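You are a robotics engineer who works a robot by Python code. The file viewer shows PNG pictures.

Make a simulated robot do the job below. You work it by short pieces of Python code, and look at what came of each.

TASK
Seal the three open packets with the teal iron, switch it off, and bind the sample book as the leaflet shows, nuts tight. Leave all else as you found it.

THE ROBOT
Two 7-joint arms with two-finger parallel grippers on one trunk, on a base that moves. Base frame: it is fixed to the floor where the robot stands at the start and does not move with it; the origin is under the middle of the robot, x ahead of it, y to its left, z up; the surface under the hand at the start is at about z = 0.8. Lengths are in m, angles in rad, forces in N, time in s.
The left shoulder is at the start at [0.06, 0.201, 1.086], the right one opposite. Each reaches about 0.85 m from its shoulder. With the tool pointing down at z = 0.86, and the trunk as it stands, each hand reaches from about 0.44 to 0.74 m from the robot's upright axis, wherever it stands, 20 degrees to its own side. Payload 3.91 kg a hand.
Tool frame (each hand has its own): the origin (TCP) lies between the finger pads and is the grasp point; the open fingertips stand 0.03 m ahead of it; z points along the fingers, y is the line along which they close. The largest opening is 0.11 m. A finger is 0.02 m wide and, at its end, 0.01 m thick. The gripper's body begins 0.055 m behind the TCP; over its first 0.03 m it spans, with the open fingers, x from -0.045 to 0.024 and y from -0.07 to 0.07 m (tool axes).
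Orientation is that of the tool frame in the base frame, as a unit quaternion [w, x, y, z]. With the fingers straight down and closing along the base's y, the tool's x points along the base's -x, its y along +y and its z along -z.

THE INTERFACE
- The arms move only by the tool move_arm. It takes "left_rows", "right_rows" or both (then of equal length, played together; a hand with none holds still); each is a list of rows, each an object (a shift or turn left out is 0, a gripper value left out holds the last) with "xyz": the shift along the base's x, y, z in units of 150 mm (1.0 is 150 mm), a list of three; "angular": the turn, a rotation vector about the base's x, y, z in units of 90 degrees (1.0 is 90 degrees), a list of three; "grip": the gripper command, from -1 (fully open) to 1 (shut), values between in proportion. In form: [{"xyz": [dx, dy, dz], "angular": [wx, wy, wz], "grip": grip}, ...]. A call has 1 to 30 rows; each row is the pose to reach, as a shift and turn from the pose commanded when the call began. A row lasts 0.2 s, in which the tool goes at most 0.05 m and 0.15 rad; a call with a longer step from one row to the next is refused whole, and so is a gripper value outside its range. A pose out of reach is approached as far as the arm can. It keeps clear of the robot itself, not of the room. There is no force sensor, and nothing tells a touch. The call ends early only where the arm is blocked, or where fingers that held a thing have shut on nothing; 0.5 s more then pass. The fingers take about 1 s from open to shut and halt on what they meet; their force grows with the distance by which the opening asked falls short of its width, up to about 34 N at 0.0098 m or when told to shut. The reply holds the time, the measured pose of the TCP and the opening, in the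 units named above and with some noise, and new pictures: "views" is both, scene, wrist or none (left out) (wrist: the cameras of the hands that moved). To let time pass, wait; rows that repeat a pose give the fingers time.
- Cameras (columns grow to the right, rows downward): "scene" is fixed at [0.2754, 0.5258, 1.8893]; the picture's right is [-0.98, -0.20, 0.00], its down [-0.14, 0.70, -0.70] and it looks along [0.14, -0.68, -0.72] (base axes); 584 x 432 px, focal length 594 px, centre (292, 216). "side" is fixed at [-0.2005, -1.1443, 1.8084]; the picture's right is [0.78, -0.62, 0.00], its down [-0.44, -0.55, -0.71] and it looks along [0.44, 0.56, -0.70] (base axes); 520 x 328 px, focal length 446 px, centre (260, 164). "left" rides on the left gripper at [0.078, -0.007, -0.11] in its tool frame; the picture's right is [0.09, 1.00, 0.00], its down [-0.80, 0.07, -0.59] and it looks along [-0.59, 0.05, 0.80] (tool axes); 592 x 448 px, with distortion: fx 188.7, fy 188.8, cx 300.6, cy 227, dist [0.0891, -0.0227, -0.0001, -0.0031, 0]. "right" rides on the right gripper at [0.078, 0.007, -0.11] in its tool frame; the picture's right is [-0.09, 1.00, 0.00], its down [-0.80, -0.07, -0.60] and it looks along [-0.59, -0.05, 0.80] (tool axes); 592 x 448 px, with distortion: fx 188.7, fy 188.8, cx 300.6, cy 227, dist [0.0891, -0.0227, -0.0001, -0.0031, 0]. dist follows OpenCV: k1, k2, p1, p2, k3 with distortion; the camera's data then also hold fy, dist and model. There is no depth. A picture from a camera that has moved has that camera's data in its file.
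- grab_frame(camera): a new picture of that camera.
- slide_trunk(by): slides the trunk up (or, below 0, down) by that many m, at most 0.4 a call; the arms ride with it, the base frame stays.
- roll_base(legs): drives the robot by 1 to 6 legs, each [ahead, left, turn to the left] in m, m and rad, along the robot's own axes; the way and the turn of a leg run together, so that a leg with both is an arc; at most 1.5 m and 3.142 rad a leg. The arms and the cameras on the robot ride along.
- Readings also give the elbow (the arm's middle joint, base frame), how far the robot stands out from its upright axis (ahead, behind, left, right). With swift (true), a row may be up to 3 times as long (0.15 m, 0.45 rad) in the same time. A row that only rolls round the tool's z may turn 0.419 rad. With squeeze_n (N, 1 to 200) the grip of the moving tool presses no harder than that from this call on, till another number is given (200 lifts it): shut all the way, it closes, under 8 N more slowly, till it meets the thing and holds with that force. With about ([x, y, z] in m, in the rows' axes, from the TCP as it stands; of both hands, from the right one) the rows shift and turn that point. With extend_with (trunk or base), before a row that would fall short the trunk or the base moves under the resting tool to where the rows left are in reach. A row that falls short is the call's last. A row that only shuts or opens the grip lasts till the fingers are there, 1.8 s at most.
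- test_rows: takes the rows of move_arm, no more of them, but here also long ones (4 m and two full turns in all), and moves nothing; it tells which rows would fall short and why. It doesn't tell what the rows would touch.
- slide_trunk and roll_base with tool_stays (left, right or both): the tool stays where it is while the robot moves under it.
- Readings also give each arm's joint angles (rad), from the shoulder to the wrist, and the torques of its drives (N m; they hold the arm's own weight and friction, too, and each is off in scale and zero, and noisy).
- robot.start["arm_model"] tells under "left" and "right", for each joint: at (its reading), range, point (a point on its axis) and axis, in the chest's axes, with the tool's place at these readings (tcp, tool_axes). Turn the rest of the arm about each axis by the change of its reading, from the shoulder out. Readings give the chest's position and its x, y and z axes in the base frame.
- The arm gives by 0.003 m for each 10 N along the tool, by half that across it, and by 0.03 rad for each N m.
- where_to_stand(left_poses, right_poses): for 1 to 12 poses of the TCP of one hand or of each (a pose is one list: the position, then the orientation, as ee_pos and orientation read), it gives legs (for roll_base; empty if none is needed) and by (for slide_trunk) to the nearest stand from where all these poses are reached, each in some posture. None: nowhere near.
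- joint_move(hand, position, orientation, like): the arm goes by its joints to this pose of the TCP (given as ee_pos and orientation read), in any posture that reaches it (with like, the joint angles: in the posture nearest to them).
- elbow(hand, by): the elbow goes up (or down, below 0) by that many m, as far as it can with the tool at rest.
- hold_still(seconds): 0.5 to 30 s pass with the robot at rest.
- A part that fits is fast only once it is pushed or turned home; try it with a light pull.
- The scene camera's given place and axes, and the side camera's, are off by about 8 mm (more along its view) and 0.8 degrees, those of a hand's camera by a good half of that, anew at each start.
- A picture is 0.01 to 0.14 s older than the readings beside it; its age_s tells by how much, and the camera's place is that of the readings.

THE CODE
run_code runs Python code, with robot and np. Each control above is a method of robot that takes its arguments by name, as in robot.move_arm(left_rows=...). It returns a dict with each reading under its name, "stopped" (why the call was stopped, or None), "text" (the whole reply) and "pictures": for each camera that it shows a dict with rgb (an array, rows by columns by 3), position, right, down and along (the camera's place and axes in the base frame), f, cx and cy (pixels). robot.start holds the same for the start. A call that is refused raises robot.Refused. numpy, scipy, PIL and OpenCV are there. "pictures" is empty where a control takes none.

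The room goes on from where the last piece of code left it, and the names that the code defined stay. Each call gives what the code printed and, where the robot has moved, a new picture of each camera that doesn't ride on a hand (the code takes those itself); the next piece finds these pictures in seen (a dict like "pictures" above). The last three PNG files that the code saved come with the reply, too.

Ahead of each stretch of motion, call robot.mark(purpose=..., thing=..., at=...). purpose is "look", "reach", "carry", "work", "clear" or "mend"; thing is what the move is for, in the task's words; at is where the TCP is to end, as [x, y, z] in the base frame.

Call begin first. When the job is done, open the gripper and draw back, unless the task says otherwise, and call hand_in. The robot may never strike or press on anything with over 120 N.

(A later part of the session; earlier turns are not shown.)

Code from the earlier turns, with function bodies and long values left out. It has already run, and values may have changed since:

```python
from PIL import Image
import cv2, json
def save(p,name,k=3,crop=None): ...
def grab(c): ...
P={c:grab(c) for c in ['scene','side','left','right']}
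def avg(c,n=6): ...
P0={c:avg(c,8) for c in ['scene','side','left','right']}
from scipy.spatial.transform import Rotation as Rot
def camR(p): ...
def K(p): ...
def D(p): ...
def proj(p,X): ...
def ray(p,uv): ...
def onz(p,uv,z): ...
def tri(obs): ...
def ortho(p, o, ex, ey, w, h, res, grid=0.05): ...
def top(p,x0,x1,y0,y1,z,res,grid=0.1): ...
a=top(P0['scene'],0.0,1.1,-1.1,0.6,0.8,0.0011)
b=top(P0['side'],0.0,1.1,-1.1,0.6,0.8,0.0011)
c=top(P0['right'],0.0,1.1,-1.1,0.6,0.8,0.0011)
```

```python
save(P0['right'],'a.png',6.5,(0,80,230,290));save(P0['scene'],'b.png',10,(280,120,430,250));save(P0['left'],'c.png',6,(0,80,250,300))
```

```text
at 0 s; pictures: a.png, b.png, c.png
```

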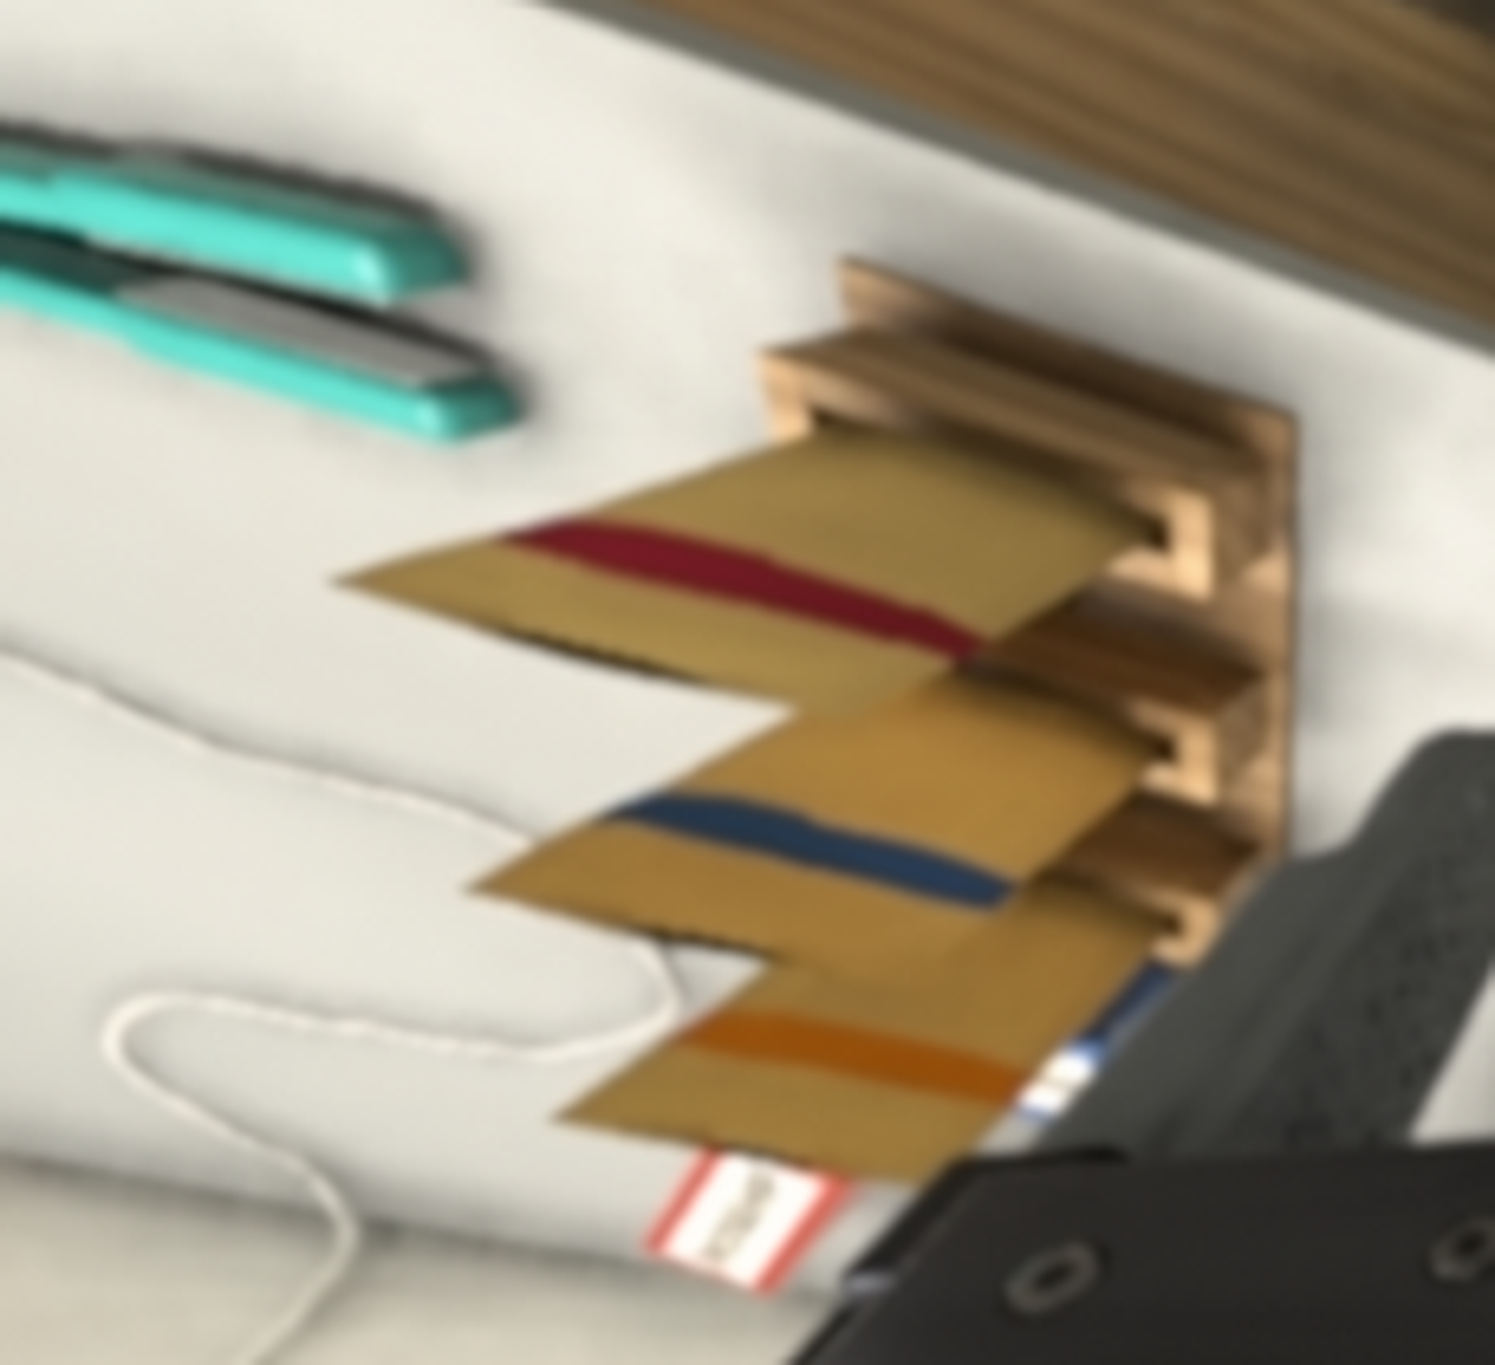

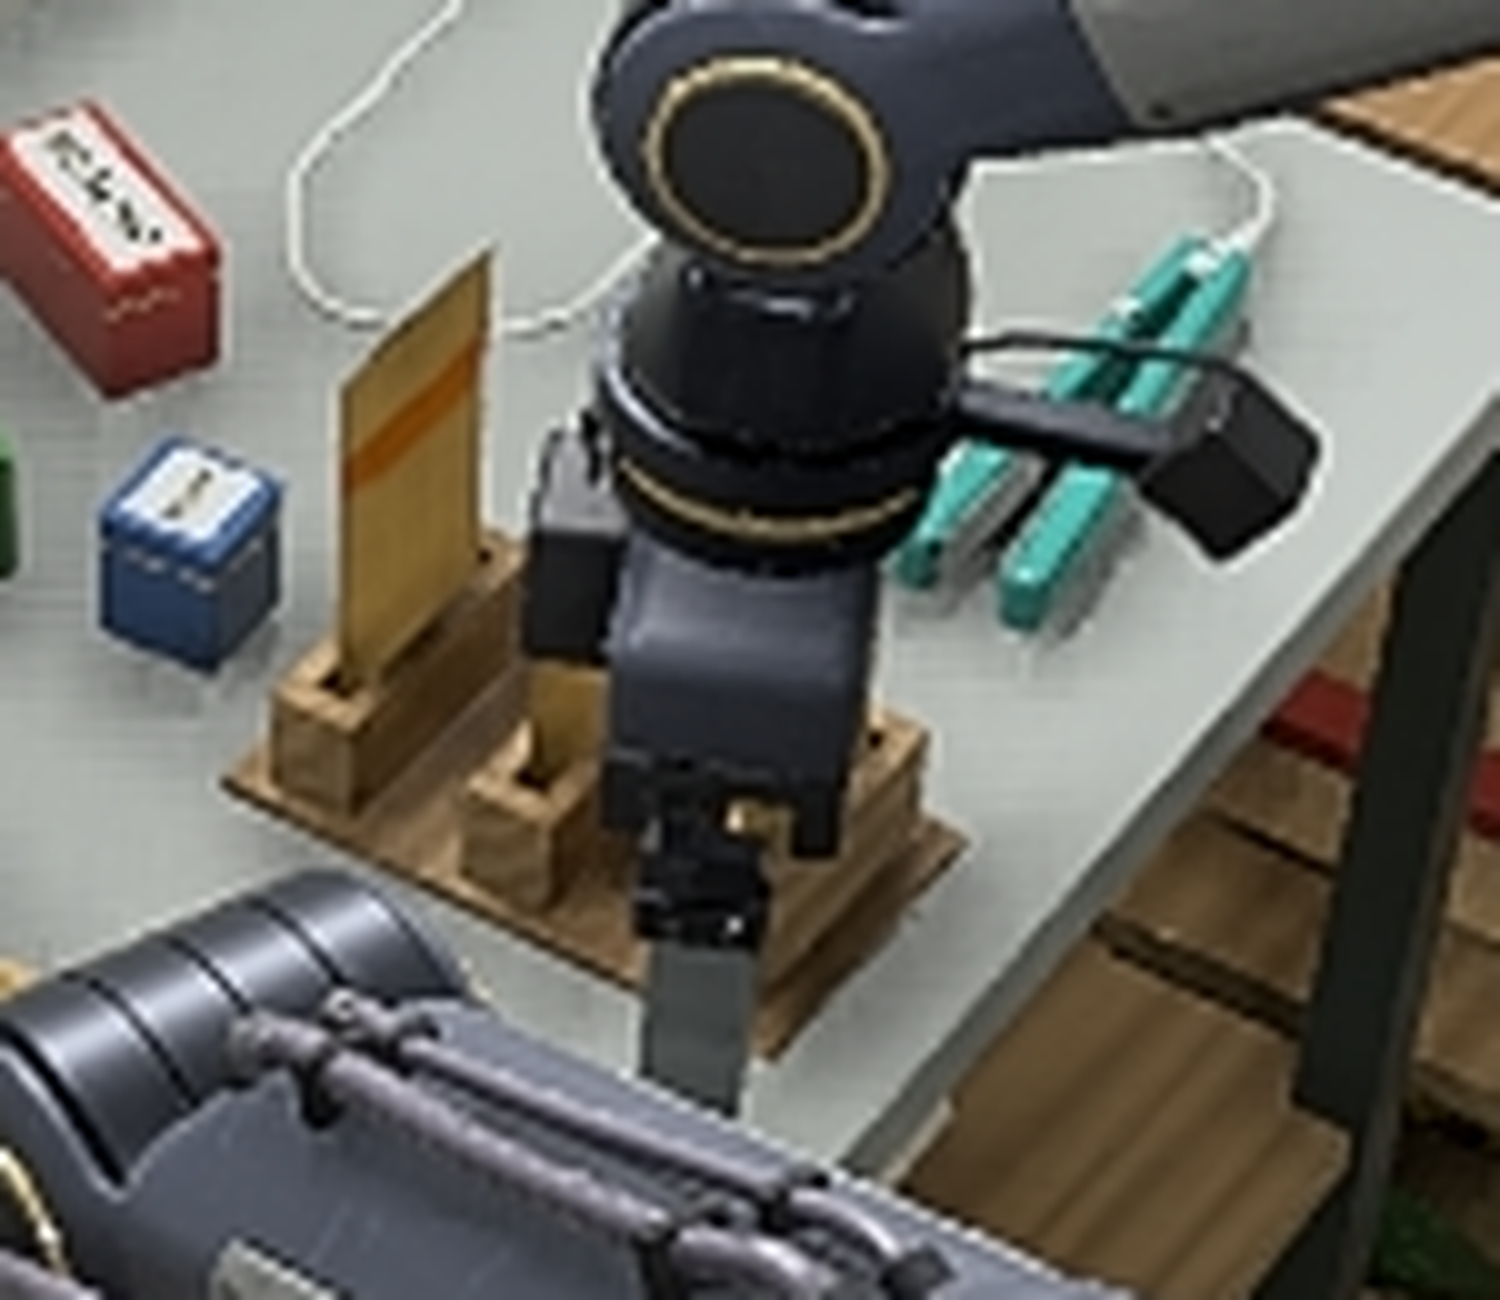

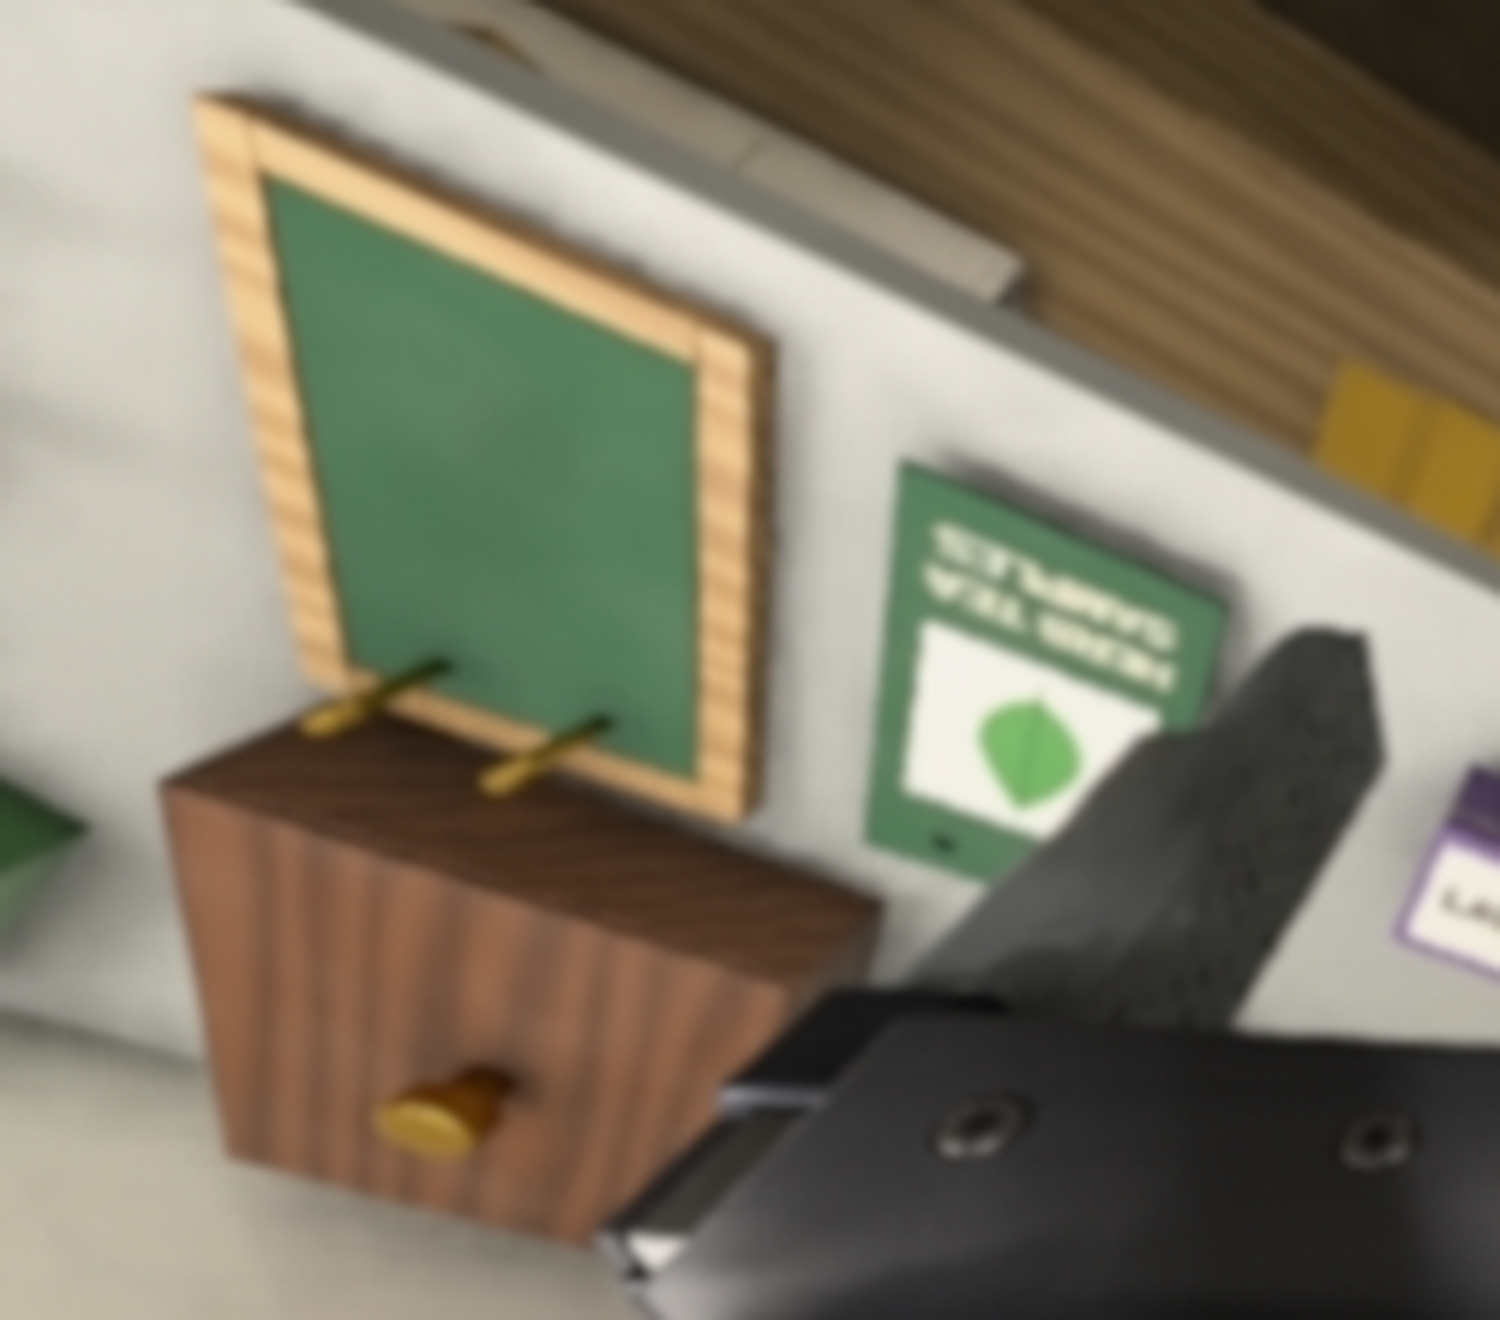

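```python
TH=np.radians(-24.2)
A=np.array([np.cos(TH),np.sin(TH),0]);B=np.array([-np.sin(TH),np.cos(TH),0]);Z=np.array([0,0,1.])
RB=np.stack([A,B,Z],1)
def W(v): return np.asarray(v,float)@RB.T
def Bn(v): return np.asarray(v,float)@RB
def ortho(p,o,ex,ey,w,h,res):
    u,v=np.meshgrid((np.arange(int(round(w/res)))+.5)*res,(np.arange(int(round(h/res)))+.5)*res)
    X=np.asarray(o)+u[...,None]*np.asarray(ex)+v[...,None]*np.asarray(ey)
    m=(proj(p,X)-0.5).astype(np.float32)
    return np.clip(cv2.remap(np.asarray(p['rgb'],np.float32),m[...,0],m[...,1],cv2.INTER_CUBIC),0,255).astype(np.uint8)
def btop(p,a0,a1,b0,b1,z,res,grid=0.05,alpha=0.45):
    im=ortho(p,W([a1,b1,z]),-B,-A,b1-b0,a1-a0,res).copy(); ov=im.copy()
    for x in np.arange(np.ceil(a0/grid)*grid,a1,grid):
        r=int(round((a1-x)/res)); cv2.line(ov,(0,r),(im.shape[1],r),(255,0,255),1)
        for I in (im,ov): cv2.putText(I,'%.3f'%x,(2,r-2),0,0.45,(255,0,0),1)
    for y in np.arange(np.ceil(b0/grid)*grid,b1,grid):
        c=int(round((b1-y)/res)); cv2.line(ov,(c,0),(c,im.shape[0]),(255,0,255),1)
        for I in (im,ov): cv2.putText(I,'%.3f'%y,(c+2,12),0,0.45,(255,0,0),1)
    return cv2.addWeighted(im,1-alpha,ov,alpha,0)
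sd=lambda x,y:(P0['side'],np.array([240+x/10,165+y/10]))
sd2=lambda x,y:(P0['side'],np.array([190+x/4.5,y/4.5]))
rt=lambda x,y:(P0['right'],np.array([x/6.5,80+y/6.5]))
rt2=lambda x,y:(P0['right'],np.array([x/2.5,y/2.5]))
sc=lambda x,y:(P0['scene'],np.array([280+x/10,120+y/10]))
sc2=lambda x,y:(P0['scene'],np.array([x/2.5,y/2.5]))
lf=lambda x,y:(P0['left'],np.array([x/6,80+y/6]))
F={'red-':[sd(408,415),rt(330,581)],'red+':[sd(345,240),rt(850,722)],'blue-':[sd(632,365),rt(465,888)],'blue+':[sd(557,190),rt(905,985)],
'or-':[sd(852,320),rt(552,1116),sc(492,248)],'or+':[sd(770,145),rt(930,1182),sc(342,385)],
'rack n-':[sd(325,793),rt(838,262),sc(970,835)],'rack n+':[sd(232,530),rt(1295,415),sc(770,1050)],
'jig n-':[sd(143,283),lf(193,97),rt2(640,408)],'jig n+':[sd(62,35),lf(750,352),rt2(786,455)],'jig f-':[sd(695,178),lf(303,683)],'jig f+':[sd2(483,712),lf(742,825),sc2(634,606)],
'post- b':[sd(580,112),lf(445,663),rt2(645,583)],'post+ b':[sd(540,25),lf(605,720),rt2(689,595)],
'post- t':[lf(308,727),rt2(637,615)],'post+ t':[lf(487,786),rt2(685,626),sc2(676,567)],
'cov n-':[sd2(258,716),lf(902,462),rt2(826,486)],'cov n+':[lf(1228,605),rt2(921,515)],'cov f-':[sd2(456,680),lf(866,838),sc2(620,633)],'cov f+':[sd2(420,608),sc2(561,693)],
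'button':[sd(778,1318),sc(1125,305)],'hinge':[sd(797,1457),sc(1200,262)],'knob':[sd2(673,660),sc2(564,486),lf(425,1125)],
'leaf tl':[sd2(505,47),sc2(-12,700)],'leaf tr':[sd2(730,313),sc2(390,380)],'leaf bl':[sd2(332,340),sc2(225,988)],'leaf br':[sd2(497,635),sc2(553,645)]}
for k,o in F.items():
    X,e=tri(o); print(k,Bn(X),[list(x) for x in e])
print('nut1',Bn(onz(P0['scene'],(46/6,140+1357/6),0.812)),'nut2',Bn(onz(*sd2(229,292),0.807)))
Image.fromarray(btop(P0['side'],0.42,0.95,-0.8,0.0,0.81,0.00055)).save('a.png')
Image.fromarray(btop(P0['scene'],0.42,0.95,-0.8,0.0,0.81,0.00055)).save('b.png')
Image.fromarray(np.hstack([btop(P0[c],0.42,0.95,0.2,0.6,0.805,0.00055) for c in ['scene','side']])).save('c.png')
```

```text
red- [ 0.5201 -0.4285  0.941 ] [[np.float64(0.9), np.float64(-0.7)], [np.float64(-0.6), np.float64(-2.9)]]
red+ [ 0.5227 -0.3624  0.937 ] [[np.float64(1.1), np.float64(-1.0)], [np.float64(-0.5), np.float64(-3.5)]]
blue- [ 0.5802 -0.4266  0.9417] [[np.float64(0.8), np.float64(-0.9)], [np.float64(-0.4), np.float64(-2.6)]]
blue+ [ 0.5818 -0.3601  0.9392] [[np.float64(1.0), np.float64(-1.2)], [np.float64(-0.4), np.float64(-3.1)]]
or- [ 0.6421 -0.4245  0.9403] [[np.float64(1.3), np.float64(-1.1)], [np.float64(3.7), np.float64(-2.0)], [np.float64(1.4), np.float64(-0.5)]]
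or+ [ 0.6436 -0.3586  0.9388] [[np.float64(1.4), np.float64(-1.1)], [np.float64(2.5), np.float64(-1.9)], [np.float64(1.4), np.float64(-0.3)]]
rack n- [ 0.4983 -0.4404  0.8007] [[np.float64(1.0), np.float64(-0.4)], [np.float64(1.4), np.float64(-1.1)], [np.float64(0.6), np.float64(-0.3)]]
rack n+ [ 0.4985 -0.3439  0.7988] [[np.float64(1.4), np.float64(-0.6)], [np.float64(0.8), np.float64(-0.3)], [np.float64(1.4), np.float64(0.4)]]
jig n- [ 0.4948 -0.2521  0.8114] [[np.float64(1.4), np.float64(-1.6)], [np.float64(2.3), np.float64(-4.3)], [np.float64(-1.8), np.float64(0.0)]]
jig n+ [ 0.4942 -0.1423  0.8106] [[np.float64(1.0), np.float64(-1.6)], [np.float64(1.7), np.float64(-4.2)], [np.float64(-1.7), np.float64(0.7)]]
jig f- [ 0.6692 -0.2533  0.8133] [[np.float64(1.5), np.float64(-1.6)], [np.float64(0.2), np.float64(-3.7)]]
jig f+ [ 0.668  -0.1386  0.8123] [[np.float64(1.8), np.float64(-1.7)], [np.float64(2.4), np.float64(-2.4)], [np.float64(1.6), np.float64(-0.3)]]
post- b [ 0.6435 -0.2168  0.813 ] [[np.float64(1.3), np.float64(-1.8)], [np.float64(0.7), np.float64(-2.4)], [np.float64(-0.5), np.float64(-1.0)]]
post+ b [ 0.6429 -0.1769  0.8138] [[np.float64(1.3), np.float64(-1.9)], [np.float64(0.8), np.float64(-2.3)], [np.float64(-0.7), np.float64(-1.2)]]
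post- t [ 0.6438 -0.2138  0.8582] [[np.float64(0.2), np.float64(-0.4)], [np.float64(-0.0), np.float64(0.4)]]
post+ t [ 0.6449 -0.1732  0.8556] [[np.float64(2.9), np.float64(-0.3)], [np.float64(0.2), np.float64(0.1)], [np.float64(0.5), np.float64(-1.3)]]
cov n- [ 0.5056 -0.1049  0.8144] [[np.float64(0.7), np.float64(-1.5)], [np.float64(1.6), np.float64(-3.0)], [np.float64(-1.8), np.float64(0.3)]]
cov n+ [ 0.5047 -0.0194  0.8182] [[np.float64(0.3), np.float64(-1.8)], [np.float64(-0.2), np.float64(1.7)]]
cov f- [ 0.6573 -0.1035  0.8125] [[np.float64(1.4), np.float64(-1.2)], [np.float64(2.2), np.float64(-1.3)], [np.float64(1.7), np.float64(-0.3)]]
cov f+ [ 0.6561 -0.0143  0.8066] [[np.float64(1.3), np.float64(-0.9)], [np.float64(1.8), np.float64(1.4)]]
button [ 0.5589 -0.6296  0.8212] [[np.float64(0.8), np.float64(-0.4)], [np.float64(0.6), np.float64(0.4)]]
hinge [ 0.5524 -0.6631  0.8175] [[np.float64(0.9), np.float64(-0.5)], [np.float64(0.7), np.float64(0.4)]]
knob [ 0.7867 -0.1826  0.874 ] [[np.float64(1.3), np.float64(-1.5)], [np.float64(1.7), np.float64(-0.5)], [np.float64(3.2), np.float64(-1.9)]]
leaf tl [0.8316 0.3683 1.0609] [[np.float64(1.2), np.float64(-1.3)], [np.float64(2.6), np.float64(2.4)]]
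leaf tr [ 0.8549 -0.0503  1.0598] [[np.float64(1.1), np.float64(-1.1)], [np.float64(1.5), np.float64(1.6)]]
leaf bl [0.6843 0.3642 0.8021] [[np.float64(0.9), np.float64(-0.7)], [np.float64(1.8), np.float64(1.5)]]
leaf br [ 0.7032 -0.0562  0.8037] [[np.float64(1.0), np.float64(-0.7)], [np.float64(1.3), np.float64(1.0)]]
nut1 [0.8694 0.4206 0.812 ] nut2 [0.6054 0.4531 0.807 ]
at 0 s; pictures: a.png, b.png, c.png
```

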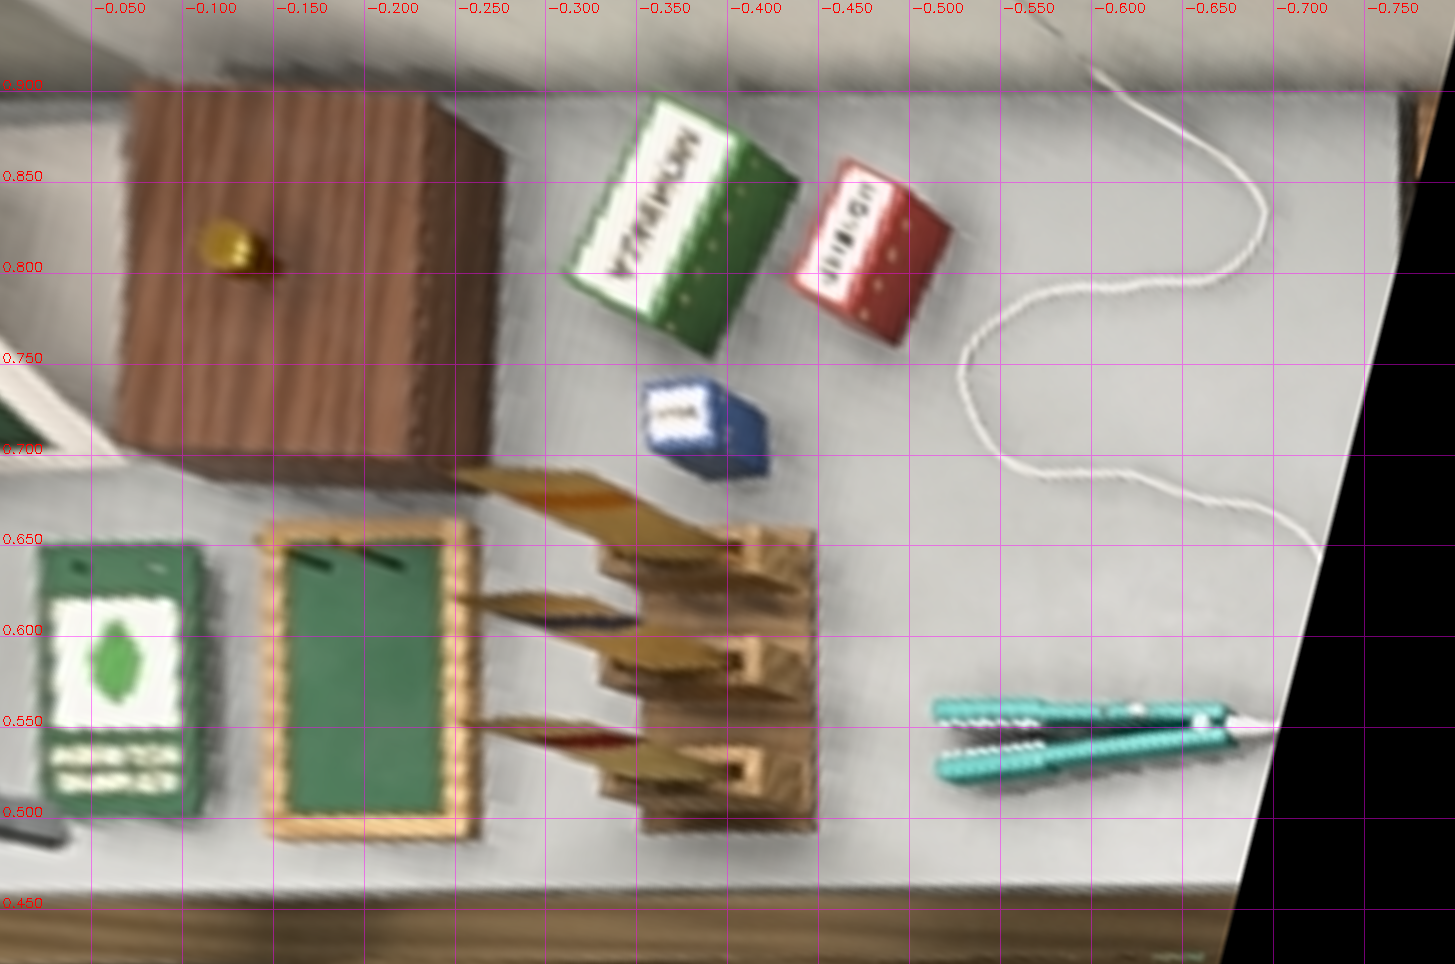

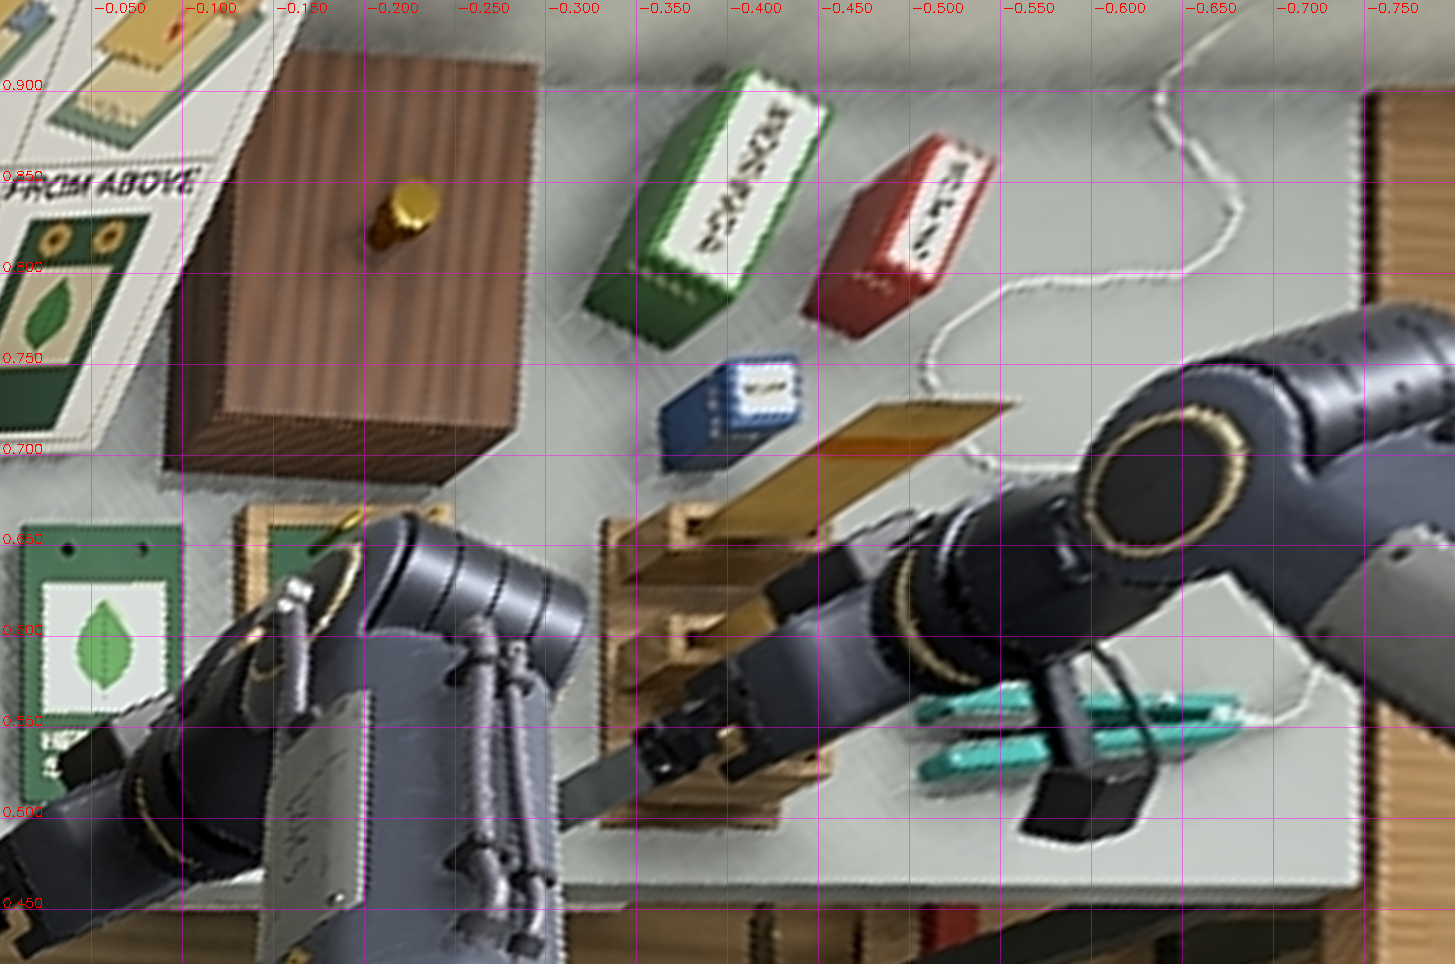

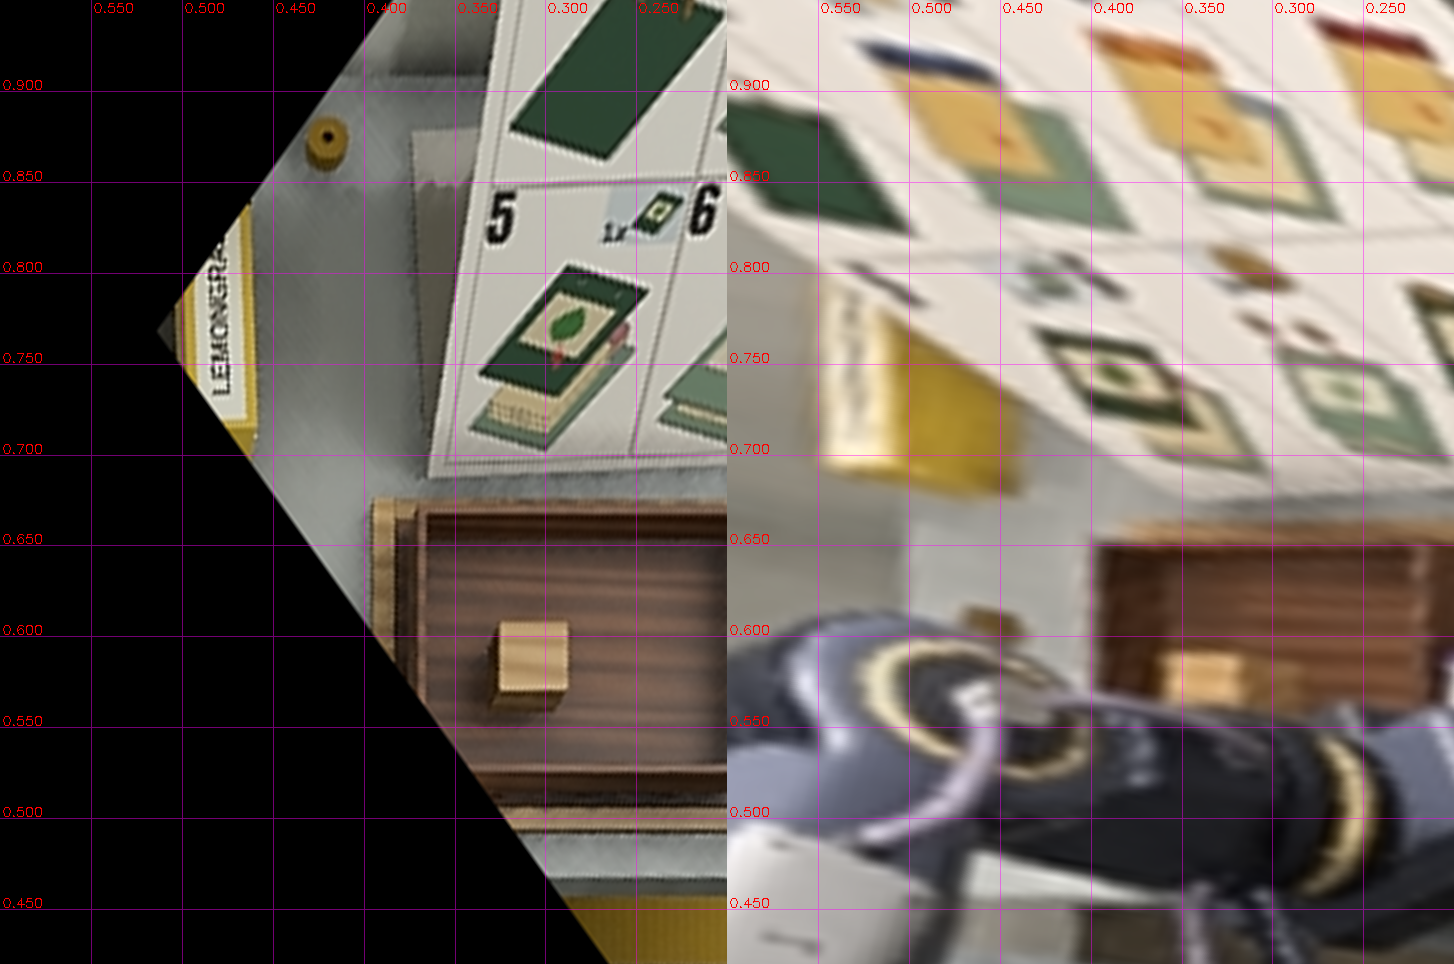

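```python
def q2R(q): return Rot.from_quat([q[1],q[2],q[3],q[0]]).as_matrix()
def R2q(R): x,y,z,w=Rot.from_matrix(R).as_quat(); return [float(w),float(x),float(y),float(z)]
def ori(z,x):
    z=np.array(z,float);z/=np.linalg.norm(z);x=np.array(x,float);x-=z*(x@z);x/=np.linalg.norm(x)
    return np.stack([x,np.cross(z,x),z],1)   # bench frame
def rot(axis,deg): return Rot.from_rotvec(np.radians(deg)*np.array(axis,float)/np.linalg.norm(axis)).as_matrix()
def pose7(p,R): return [float(v) for v in W(p)]+R2q(RB@R)
last=robot.start
def meas(h,r=None):
    r=r or last; return Bn(r[h+'_ee_pos']),RB.T@q2R(r[h+'_orientation'])
CMD={h:(meas(h)[0],RB.T@q2R([0,0,1,0])) for h in ['left','right']}
def g(w): return float(np.clip(1-2*w/0.11,-1,1))
def row(h,p,R,w=None):
    p0,R0=CMD[h]
    d={'xyz':[float(v) for v in W(np.array(p)-p0)/0.15],'angular':[float(v) for v in W(Rot.from_matrix(R@R0.T).as_rotvec())/(np.pi/2)]}
    if w is not None: d['grip']=g(w)
    return d
def test(h,poses):
    r=robot.test_rows(**{h+'_rows':[row(h,p,R) for p,R in poses]}); print(r['text']); return r
AM=robot.start['arm_model']
def fk(h,q,r=None,chest=None):
    m=AM[h];R=np.eye(3);t=np.zeros(3);pts=[]
    for i in range(7):
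        ax=np.array(m['axis'][i]);pt=np.array(m['point'][i]);pts.append(R@pt+t)
        Ri=Rot.from_rotvec(ax/np.linalg.norm(ax)*(q[i]-m['at'][i])).as_matrix()
        t=R@(pt-Ri@pt)+t;R=R@Ri
    r=r or last
    if chest is None: C=RB.T@np.array(r['chest axes']).T;c=Bn(r['chest position'])
    else: c,C=chest
    return C@(R@np.array(m['tcp'])+t)+c,C@R@np.array(m['tool_axes']).T,np.array(pts)@C.T+c
print(fk('right',last['right_joint angles']),meas('right'))
Rir=ori([0,0,-1],[0,1,0])
s=np.sqrt(.5)
test('right',[((0.5,-0.45,1.03),rot(Z,55)@Rir),((0.559,-0.63,0.95),Rir),((0.559,-0.63,0.845),Rir),((0.55,-0.6,0.83),Rir),((0.55,-0.6,0.96),Rir),((0.52,-0.46,0.95),Rir),((0.64,-0.46,0.95),Rir)])
for phi in [30,45]:
  f=np.radians(phi)
  Rg1=ori([-np.sin(f),0,-np.cos(f)],[-1,0,0]);Rp=rot([0,1,0],-90)@Rg1
  print(phi,Rp[:,2])
  test('right',[((0.58,-0.39,1.02),Rg1),((0.58,-0.39,0.91),Rg1),((0.64,-0.39,0.91),Rg1),((0.52,-0.39,0.91),Rg1),((0.58,-0.39,1.0),Rg1),((0.55,-0.195,0.9),Rp),((0.55,-0.195,0.84),Rp)])
```

```text
(array([ 0.4307, -0.1845,  1.0419]), array([[-0.9122, -0.4098,  0.0067],
       [-0.4097,  0.9122, -0.0016],
       [-0.0054, -0.0042, -1.    ]]), array([[ 0.1141, -0.1096,  0.9352],
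       [ 0.1368, -0.1599,  1.0864],
       [ 0.1477, -0.1922,  1.1819],
       [ 0.1733, -0.2676,  1.4047],
       [ 0.2552, -0.2409,  1.3542],
       [ 0.4293, -0.1842,  1.247 ],
       [ 0.4297, -0.1844,  1.177 ]])) (array([ 0.4389, -0.1881,  1.0379]), array([[-0.9121, -0.4099, -0.0045],
       [-0.4099,  0.9121,  0.0002],
       [ 0.004 ,  0.002 , -1.    ]]))
every row is in reach
30 [ 0.866  0.    -0.5  ]
every row is in reach
45 [ 0.7071  0.     -0.7071]
right hand would fall short: row 1, 2, 3, 4, 5 (row 1: joint 6 at its end (1 is at the shoulder); short by 0.02 m and 0.07 rad; another posture of the arm reaches the last pose; with extend_with the robot looks for a place from which the rows are in reach)
at 0 s; pictures: scene, side
```

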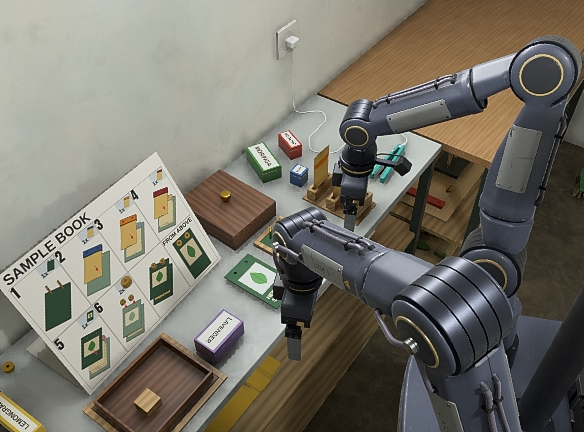

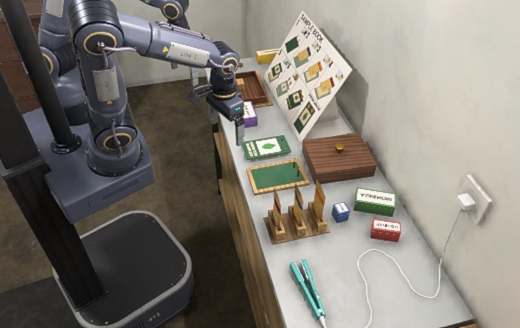

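```python
from scipy.spatial.transform import Slerp
from scipy.interpolate import PchipInterpolator
GW={'left':0.11,'right':0.11}
def plan(h,wps,v=0.04,wv=0.13,n=None):
    # wps: list of (p,R[,w]); smooth path through them
    ps=[np.array(CMD[h][0],float)];Rs=[CMD[h][1]];ws=[GW[h]]
    for w in wps:
        ps.append(ps[-1] if w[0] is None else np.array(w[0],float));Rs.append(Rs[-1] if len(w)<2 or w[1] is None else w[1]);ws.append(w[2] if len(w)>2 and w[2] is not None else ws[-1])
    t=[0]
    for i in range(1,len(ps)):
        t.append(t[-1]+max(np.linalg.norm(ps[i]-ps[i-1])/v,Rot.from_matrix(Rs[i]@Rs[i-1].T).magnitude()/wv,0.3))
    t=np.array(t);N=n or int(np.ceil(t[-1]-1e-6))
    while True:
        tt=np.linspace(0,t[-1],N+1);tt[-1]=t[-1]
        pp=PchipInterpolator(t,np.array(ps))(tt);RR=Slerp(t,Rot.from_matrix(np.array(Rs)))(tt).as_matrix();ww=np.interp(tt,t,ws)
        if np.linalg.norm(np.diff(pp,axis=0),axis=1).max()<0.049: break
        N+=1
    return [(pp[i],RR[i],ww[i]) for i in range(1,N+1)]
LOG=[]
def show(hs=('right',)):
    for h in hs:
        p,R=meas(h);e=Rot.from_matrix(R@CMD[h][1].T).as_rotvec()
        print(h,'t',last['time'],'p',p,'err mm',np.round((p-CMD[h][0])*1000,1),'rot err deg',np.round(np.degrees(e),2),'w',last[h+'_gripper_width'],'\n  q',last[h+'_joint angles'],'tau',last[h+'_joint torques'],'chest z',last['chest position'][2])
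def play(paths,quiet=False,**kw):
    global last
    args={h+'_rows':[row(h,*x) for x in P_] for h,P_ in paths.items()}
    r=robot.move_arm(**args,**kw);last=r;LOG.append(r)
    for h,P_ in paths.items(): CMD[h]=(np.array(P_[-1][0]),P_[-1][1]);GW[h]=P_[-1][2]
    if r['stopped']: print('STOPPED',r['stopped'],'\n',r['text'])
    if not quiet: show(paths.keys())
    return r
def go(h,wps,v=0.04,wv=0.13,n=None,**kw): return play({h:plan(h,wps,v,wv,n)},**kw)
def mark(purpose,thing,at): robot.mark(purpose=purpose,thing=thing,at=[float(x) for x in W(at)])
V={}
def snap(name,c,n=6):
    p=avg(c,n);p['cam']=c
    if c in('left','right'): p['tcp']=meas(c);p['w']=last[c+'_gripper_width']
    p['state']={k:v for k,v in last.items() if k not in('pictures','text','arm_model')}
    V[name]=p;return p
for c in P0:
    P0[c]['cam']=c;V[c+'0']=P0[c]
    if c in('left','right'): P0[c]['tcp']=meas(c);P0[c]['w']=0.11
mark('reach','teal iron (its button)',(0.559,-0.63,0.86))
r=go('right',[((0.545,-0.46,1.02),Rir,0.0)])
print(r['text'])
save(snap('r1','right'),'a.png',2.5)
```

```text
right t 4.3 p [ 0.5441 -0.4578  1.0217] err mm [-0.9  2.2  1.7] rot err deg [ 0.19  0.29 -0.14] w 0.0 
  q [0.648, 0.389, -0.476, 1.311, 0.01, 1.168, 0.927] tau [-2.62, -14.21, -0.31, -6.07, -0.03, -0.04, 0.06] chest z 1.0845
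time: 4.3
left_ee_pos: [0.3741, -0.053, 1.0516]
left_orientation: [-0.002, 0.001, 1.0, 0.001]
left_gripper_width: 0.11
left_joint angles: [-0.887, 0.592, -0.175, 1.7, -0.182, 1.094, 0.831]
left_joint torques: [-3.72, -10.19, 1.18, -5.15, -0.01, -0.03, 0.01]
left_elbow: [0.1775, 0.1606, 1.3978]
right_ee_pos: [0.3086, -0.6406, 1.0217]
right_orientation: [-0.003, 0.84, 0.542, 0.0]
right_gripper_width: 0.0
right_joint angles: [0.648, 0.389, -0.476, 1.311, 0.01, 1.168, 0.927]
right_joint torques: [-2.62, -14.21, -0.31, -6.07, -0.03, -0.04, 0.06]
right_elbow: [0.1635, -0.3819, 1.352]
right joints allow a turn about the tool's z of: [2.618, -4.189]
trunk travel left (down, up): [-0.53, 0.06]
robot x, y, heading: [-0.0027, -0.0019, -0.002]
stands out: [0.428, 0.287, 0.291, 0.692]
chest position: [0.0065, -0.0072, 1.0845]
chest axes: [[1.0, 0.0, -0.0063], [0.0, 1.0, 0.0065], [0.0063, -0.0065, 1.0]]
at 4 s; pictures: scene, side, a.png
```

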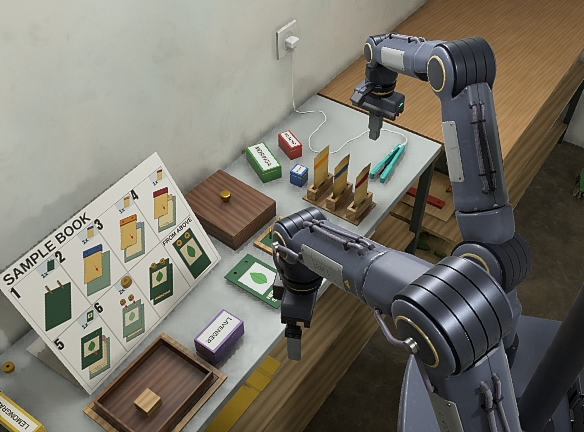

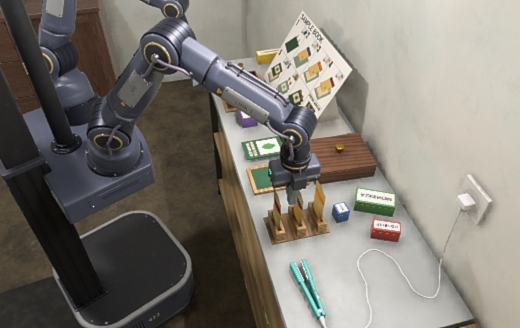

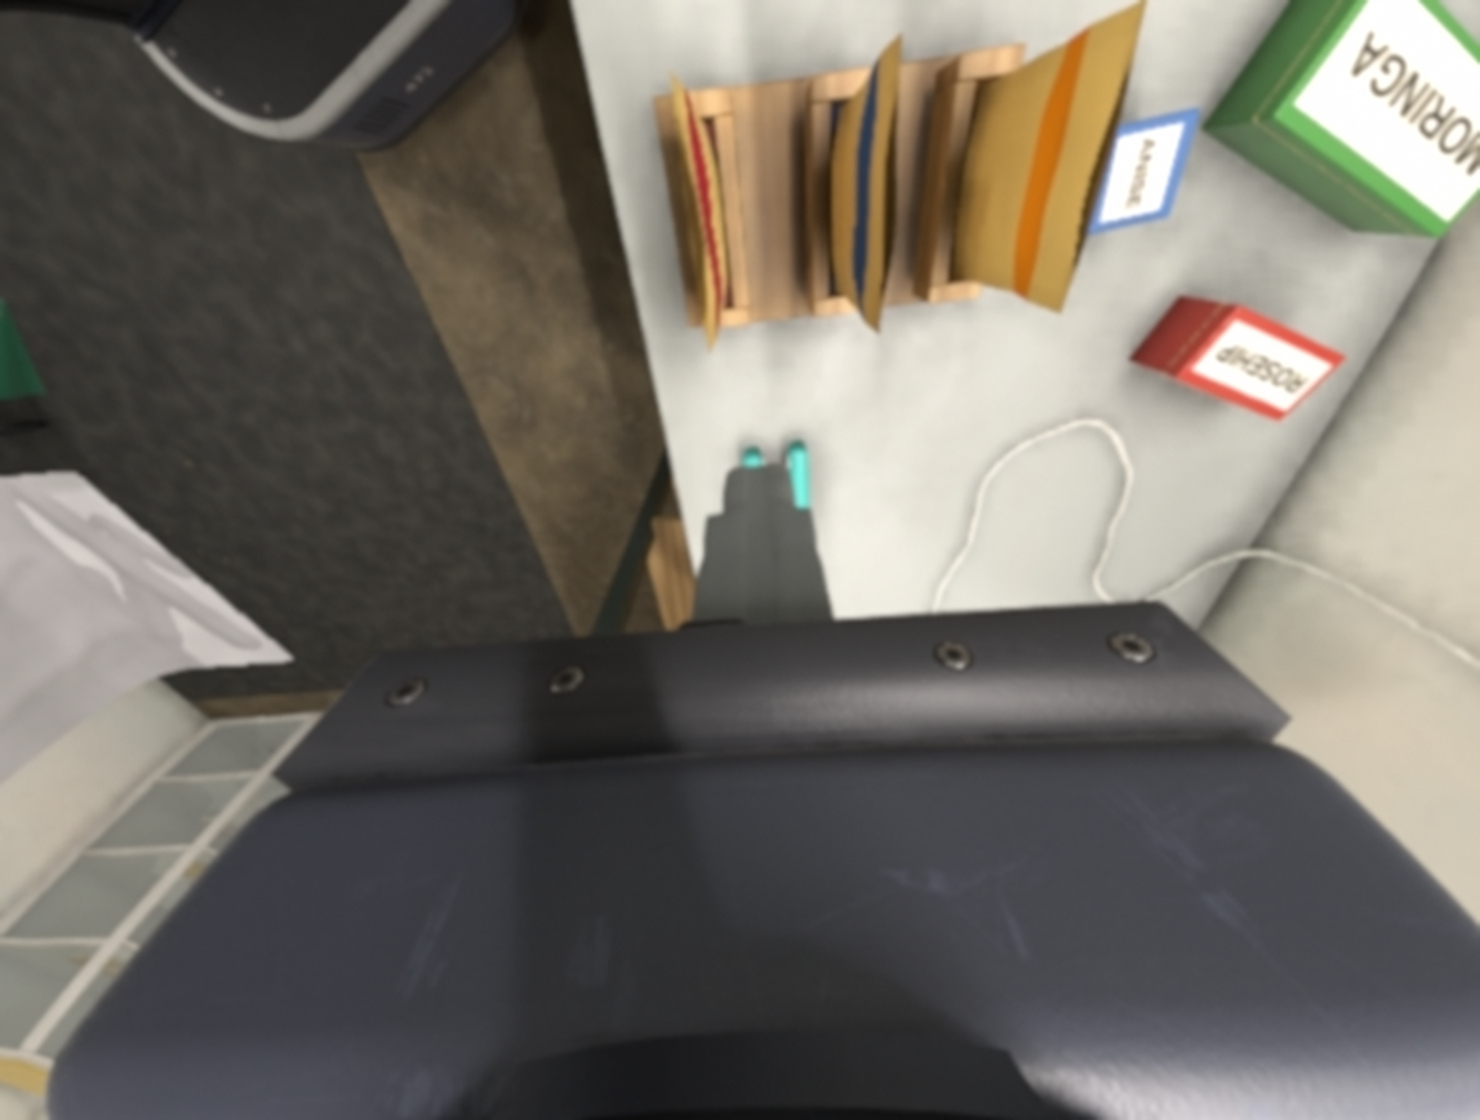

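```python
snap('scene1','scene');snap('side1','side')
save(V['r1'],'a.png',6.5,(250,0,480,160))
r=go('right',[((0.556,-0.59,0.975),Rir),((0.559,-0.632,0.885),Rir)])
save(snap('r2','right'),'b.png',2.5);save(V['r2'],'c.png',5.5,(220,10,380,260))
snap('scene2','scene');snap('side2','side');
```

```text
right t 6.0 p [ 0.5576 -0.631   0.8819] err mm [-1.4  1.  -3.1] rot err deg [ 0.25  0.38 -0.14] w 0.0 
  q [1.143, 0.97, -0.391, 0.567, 0.246, 1.295, 0.653] tau [-2.3, -20.93, -1.19, -5.92, -0.09, -0.05, 0.09] chest z 1.0856
at 6 s; pictures: scene, side, a.png, b.png, c.png
```

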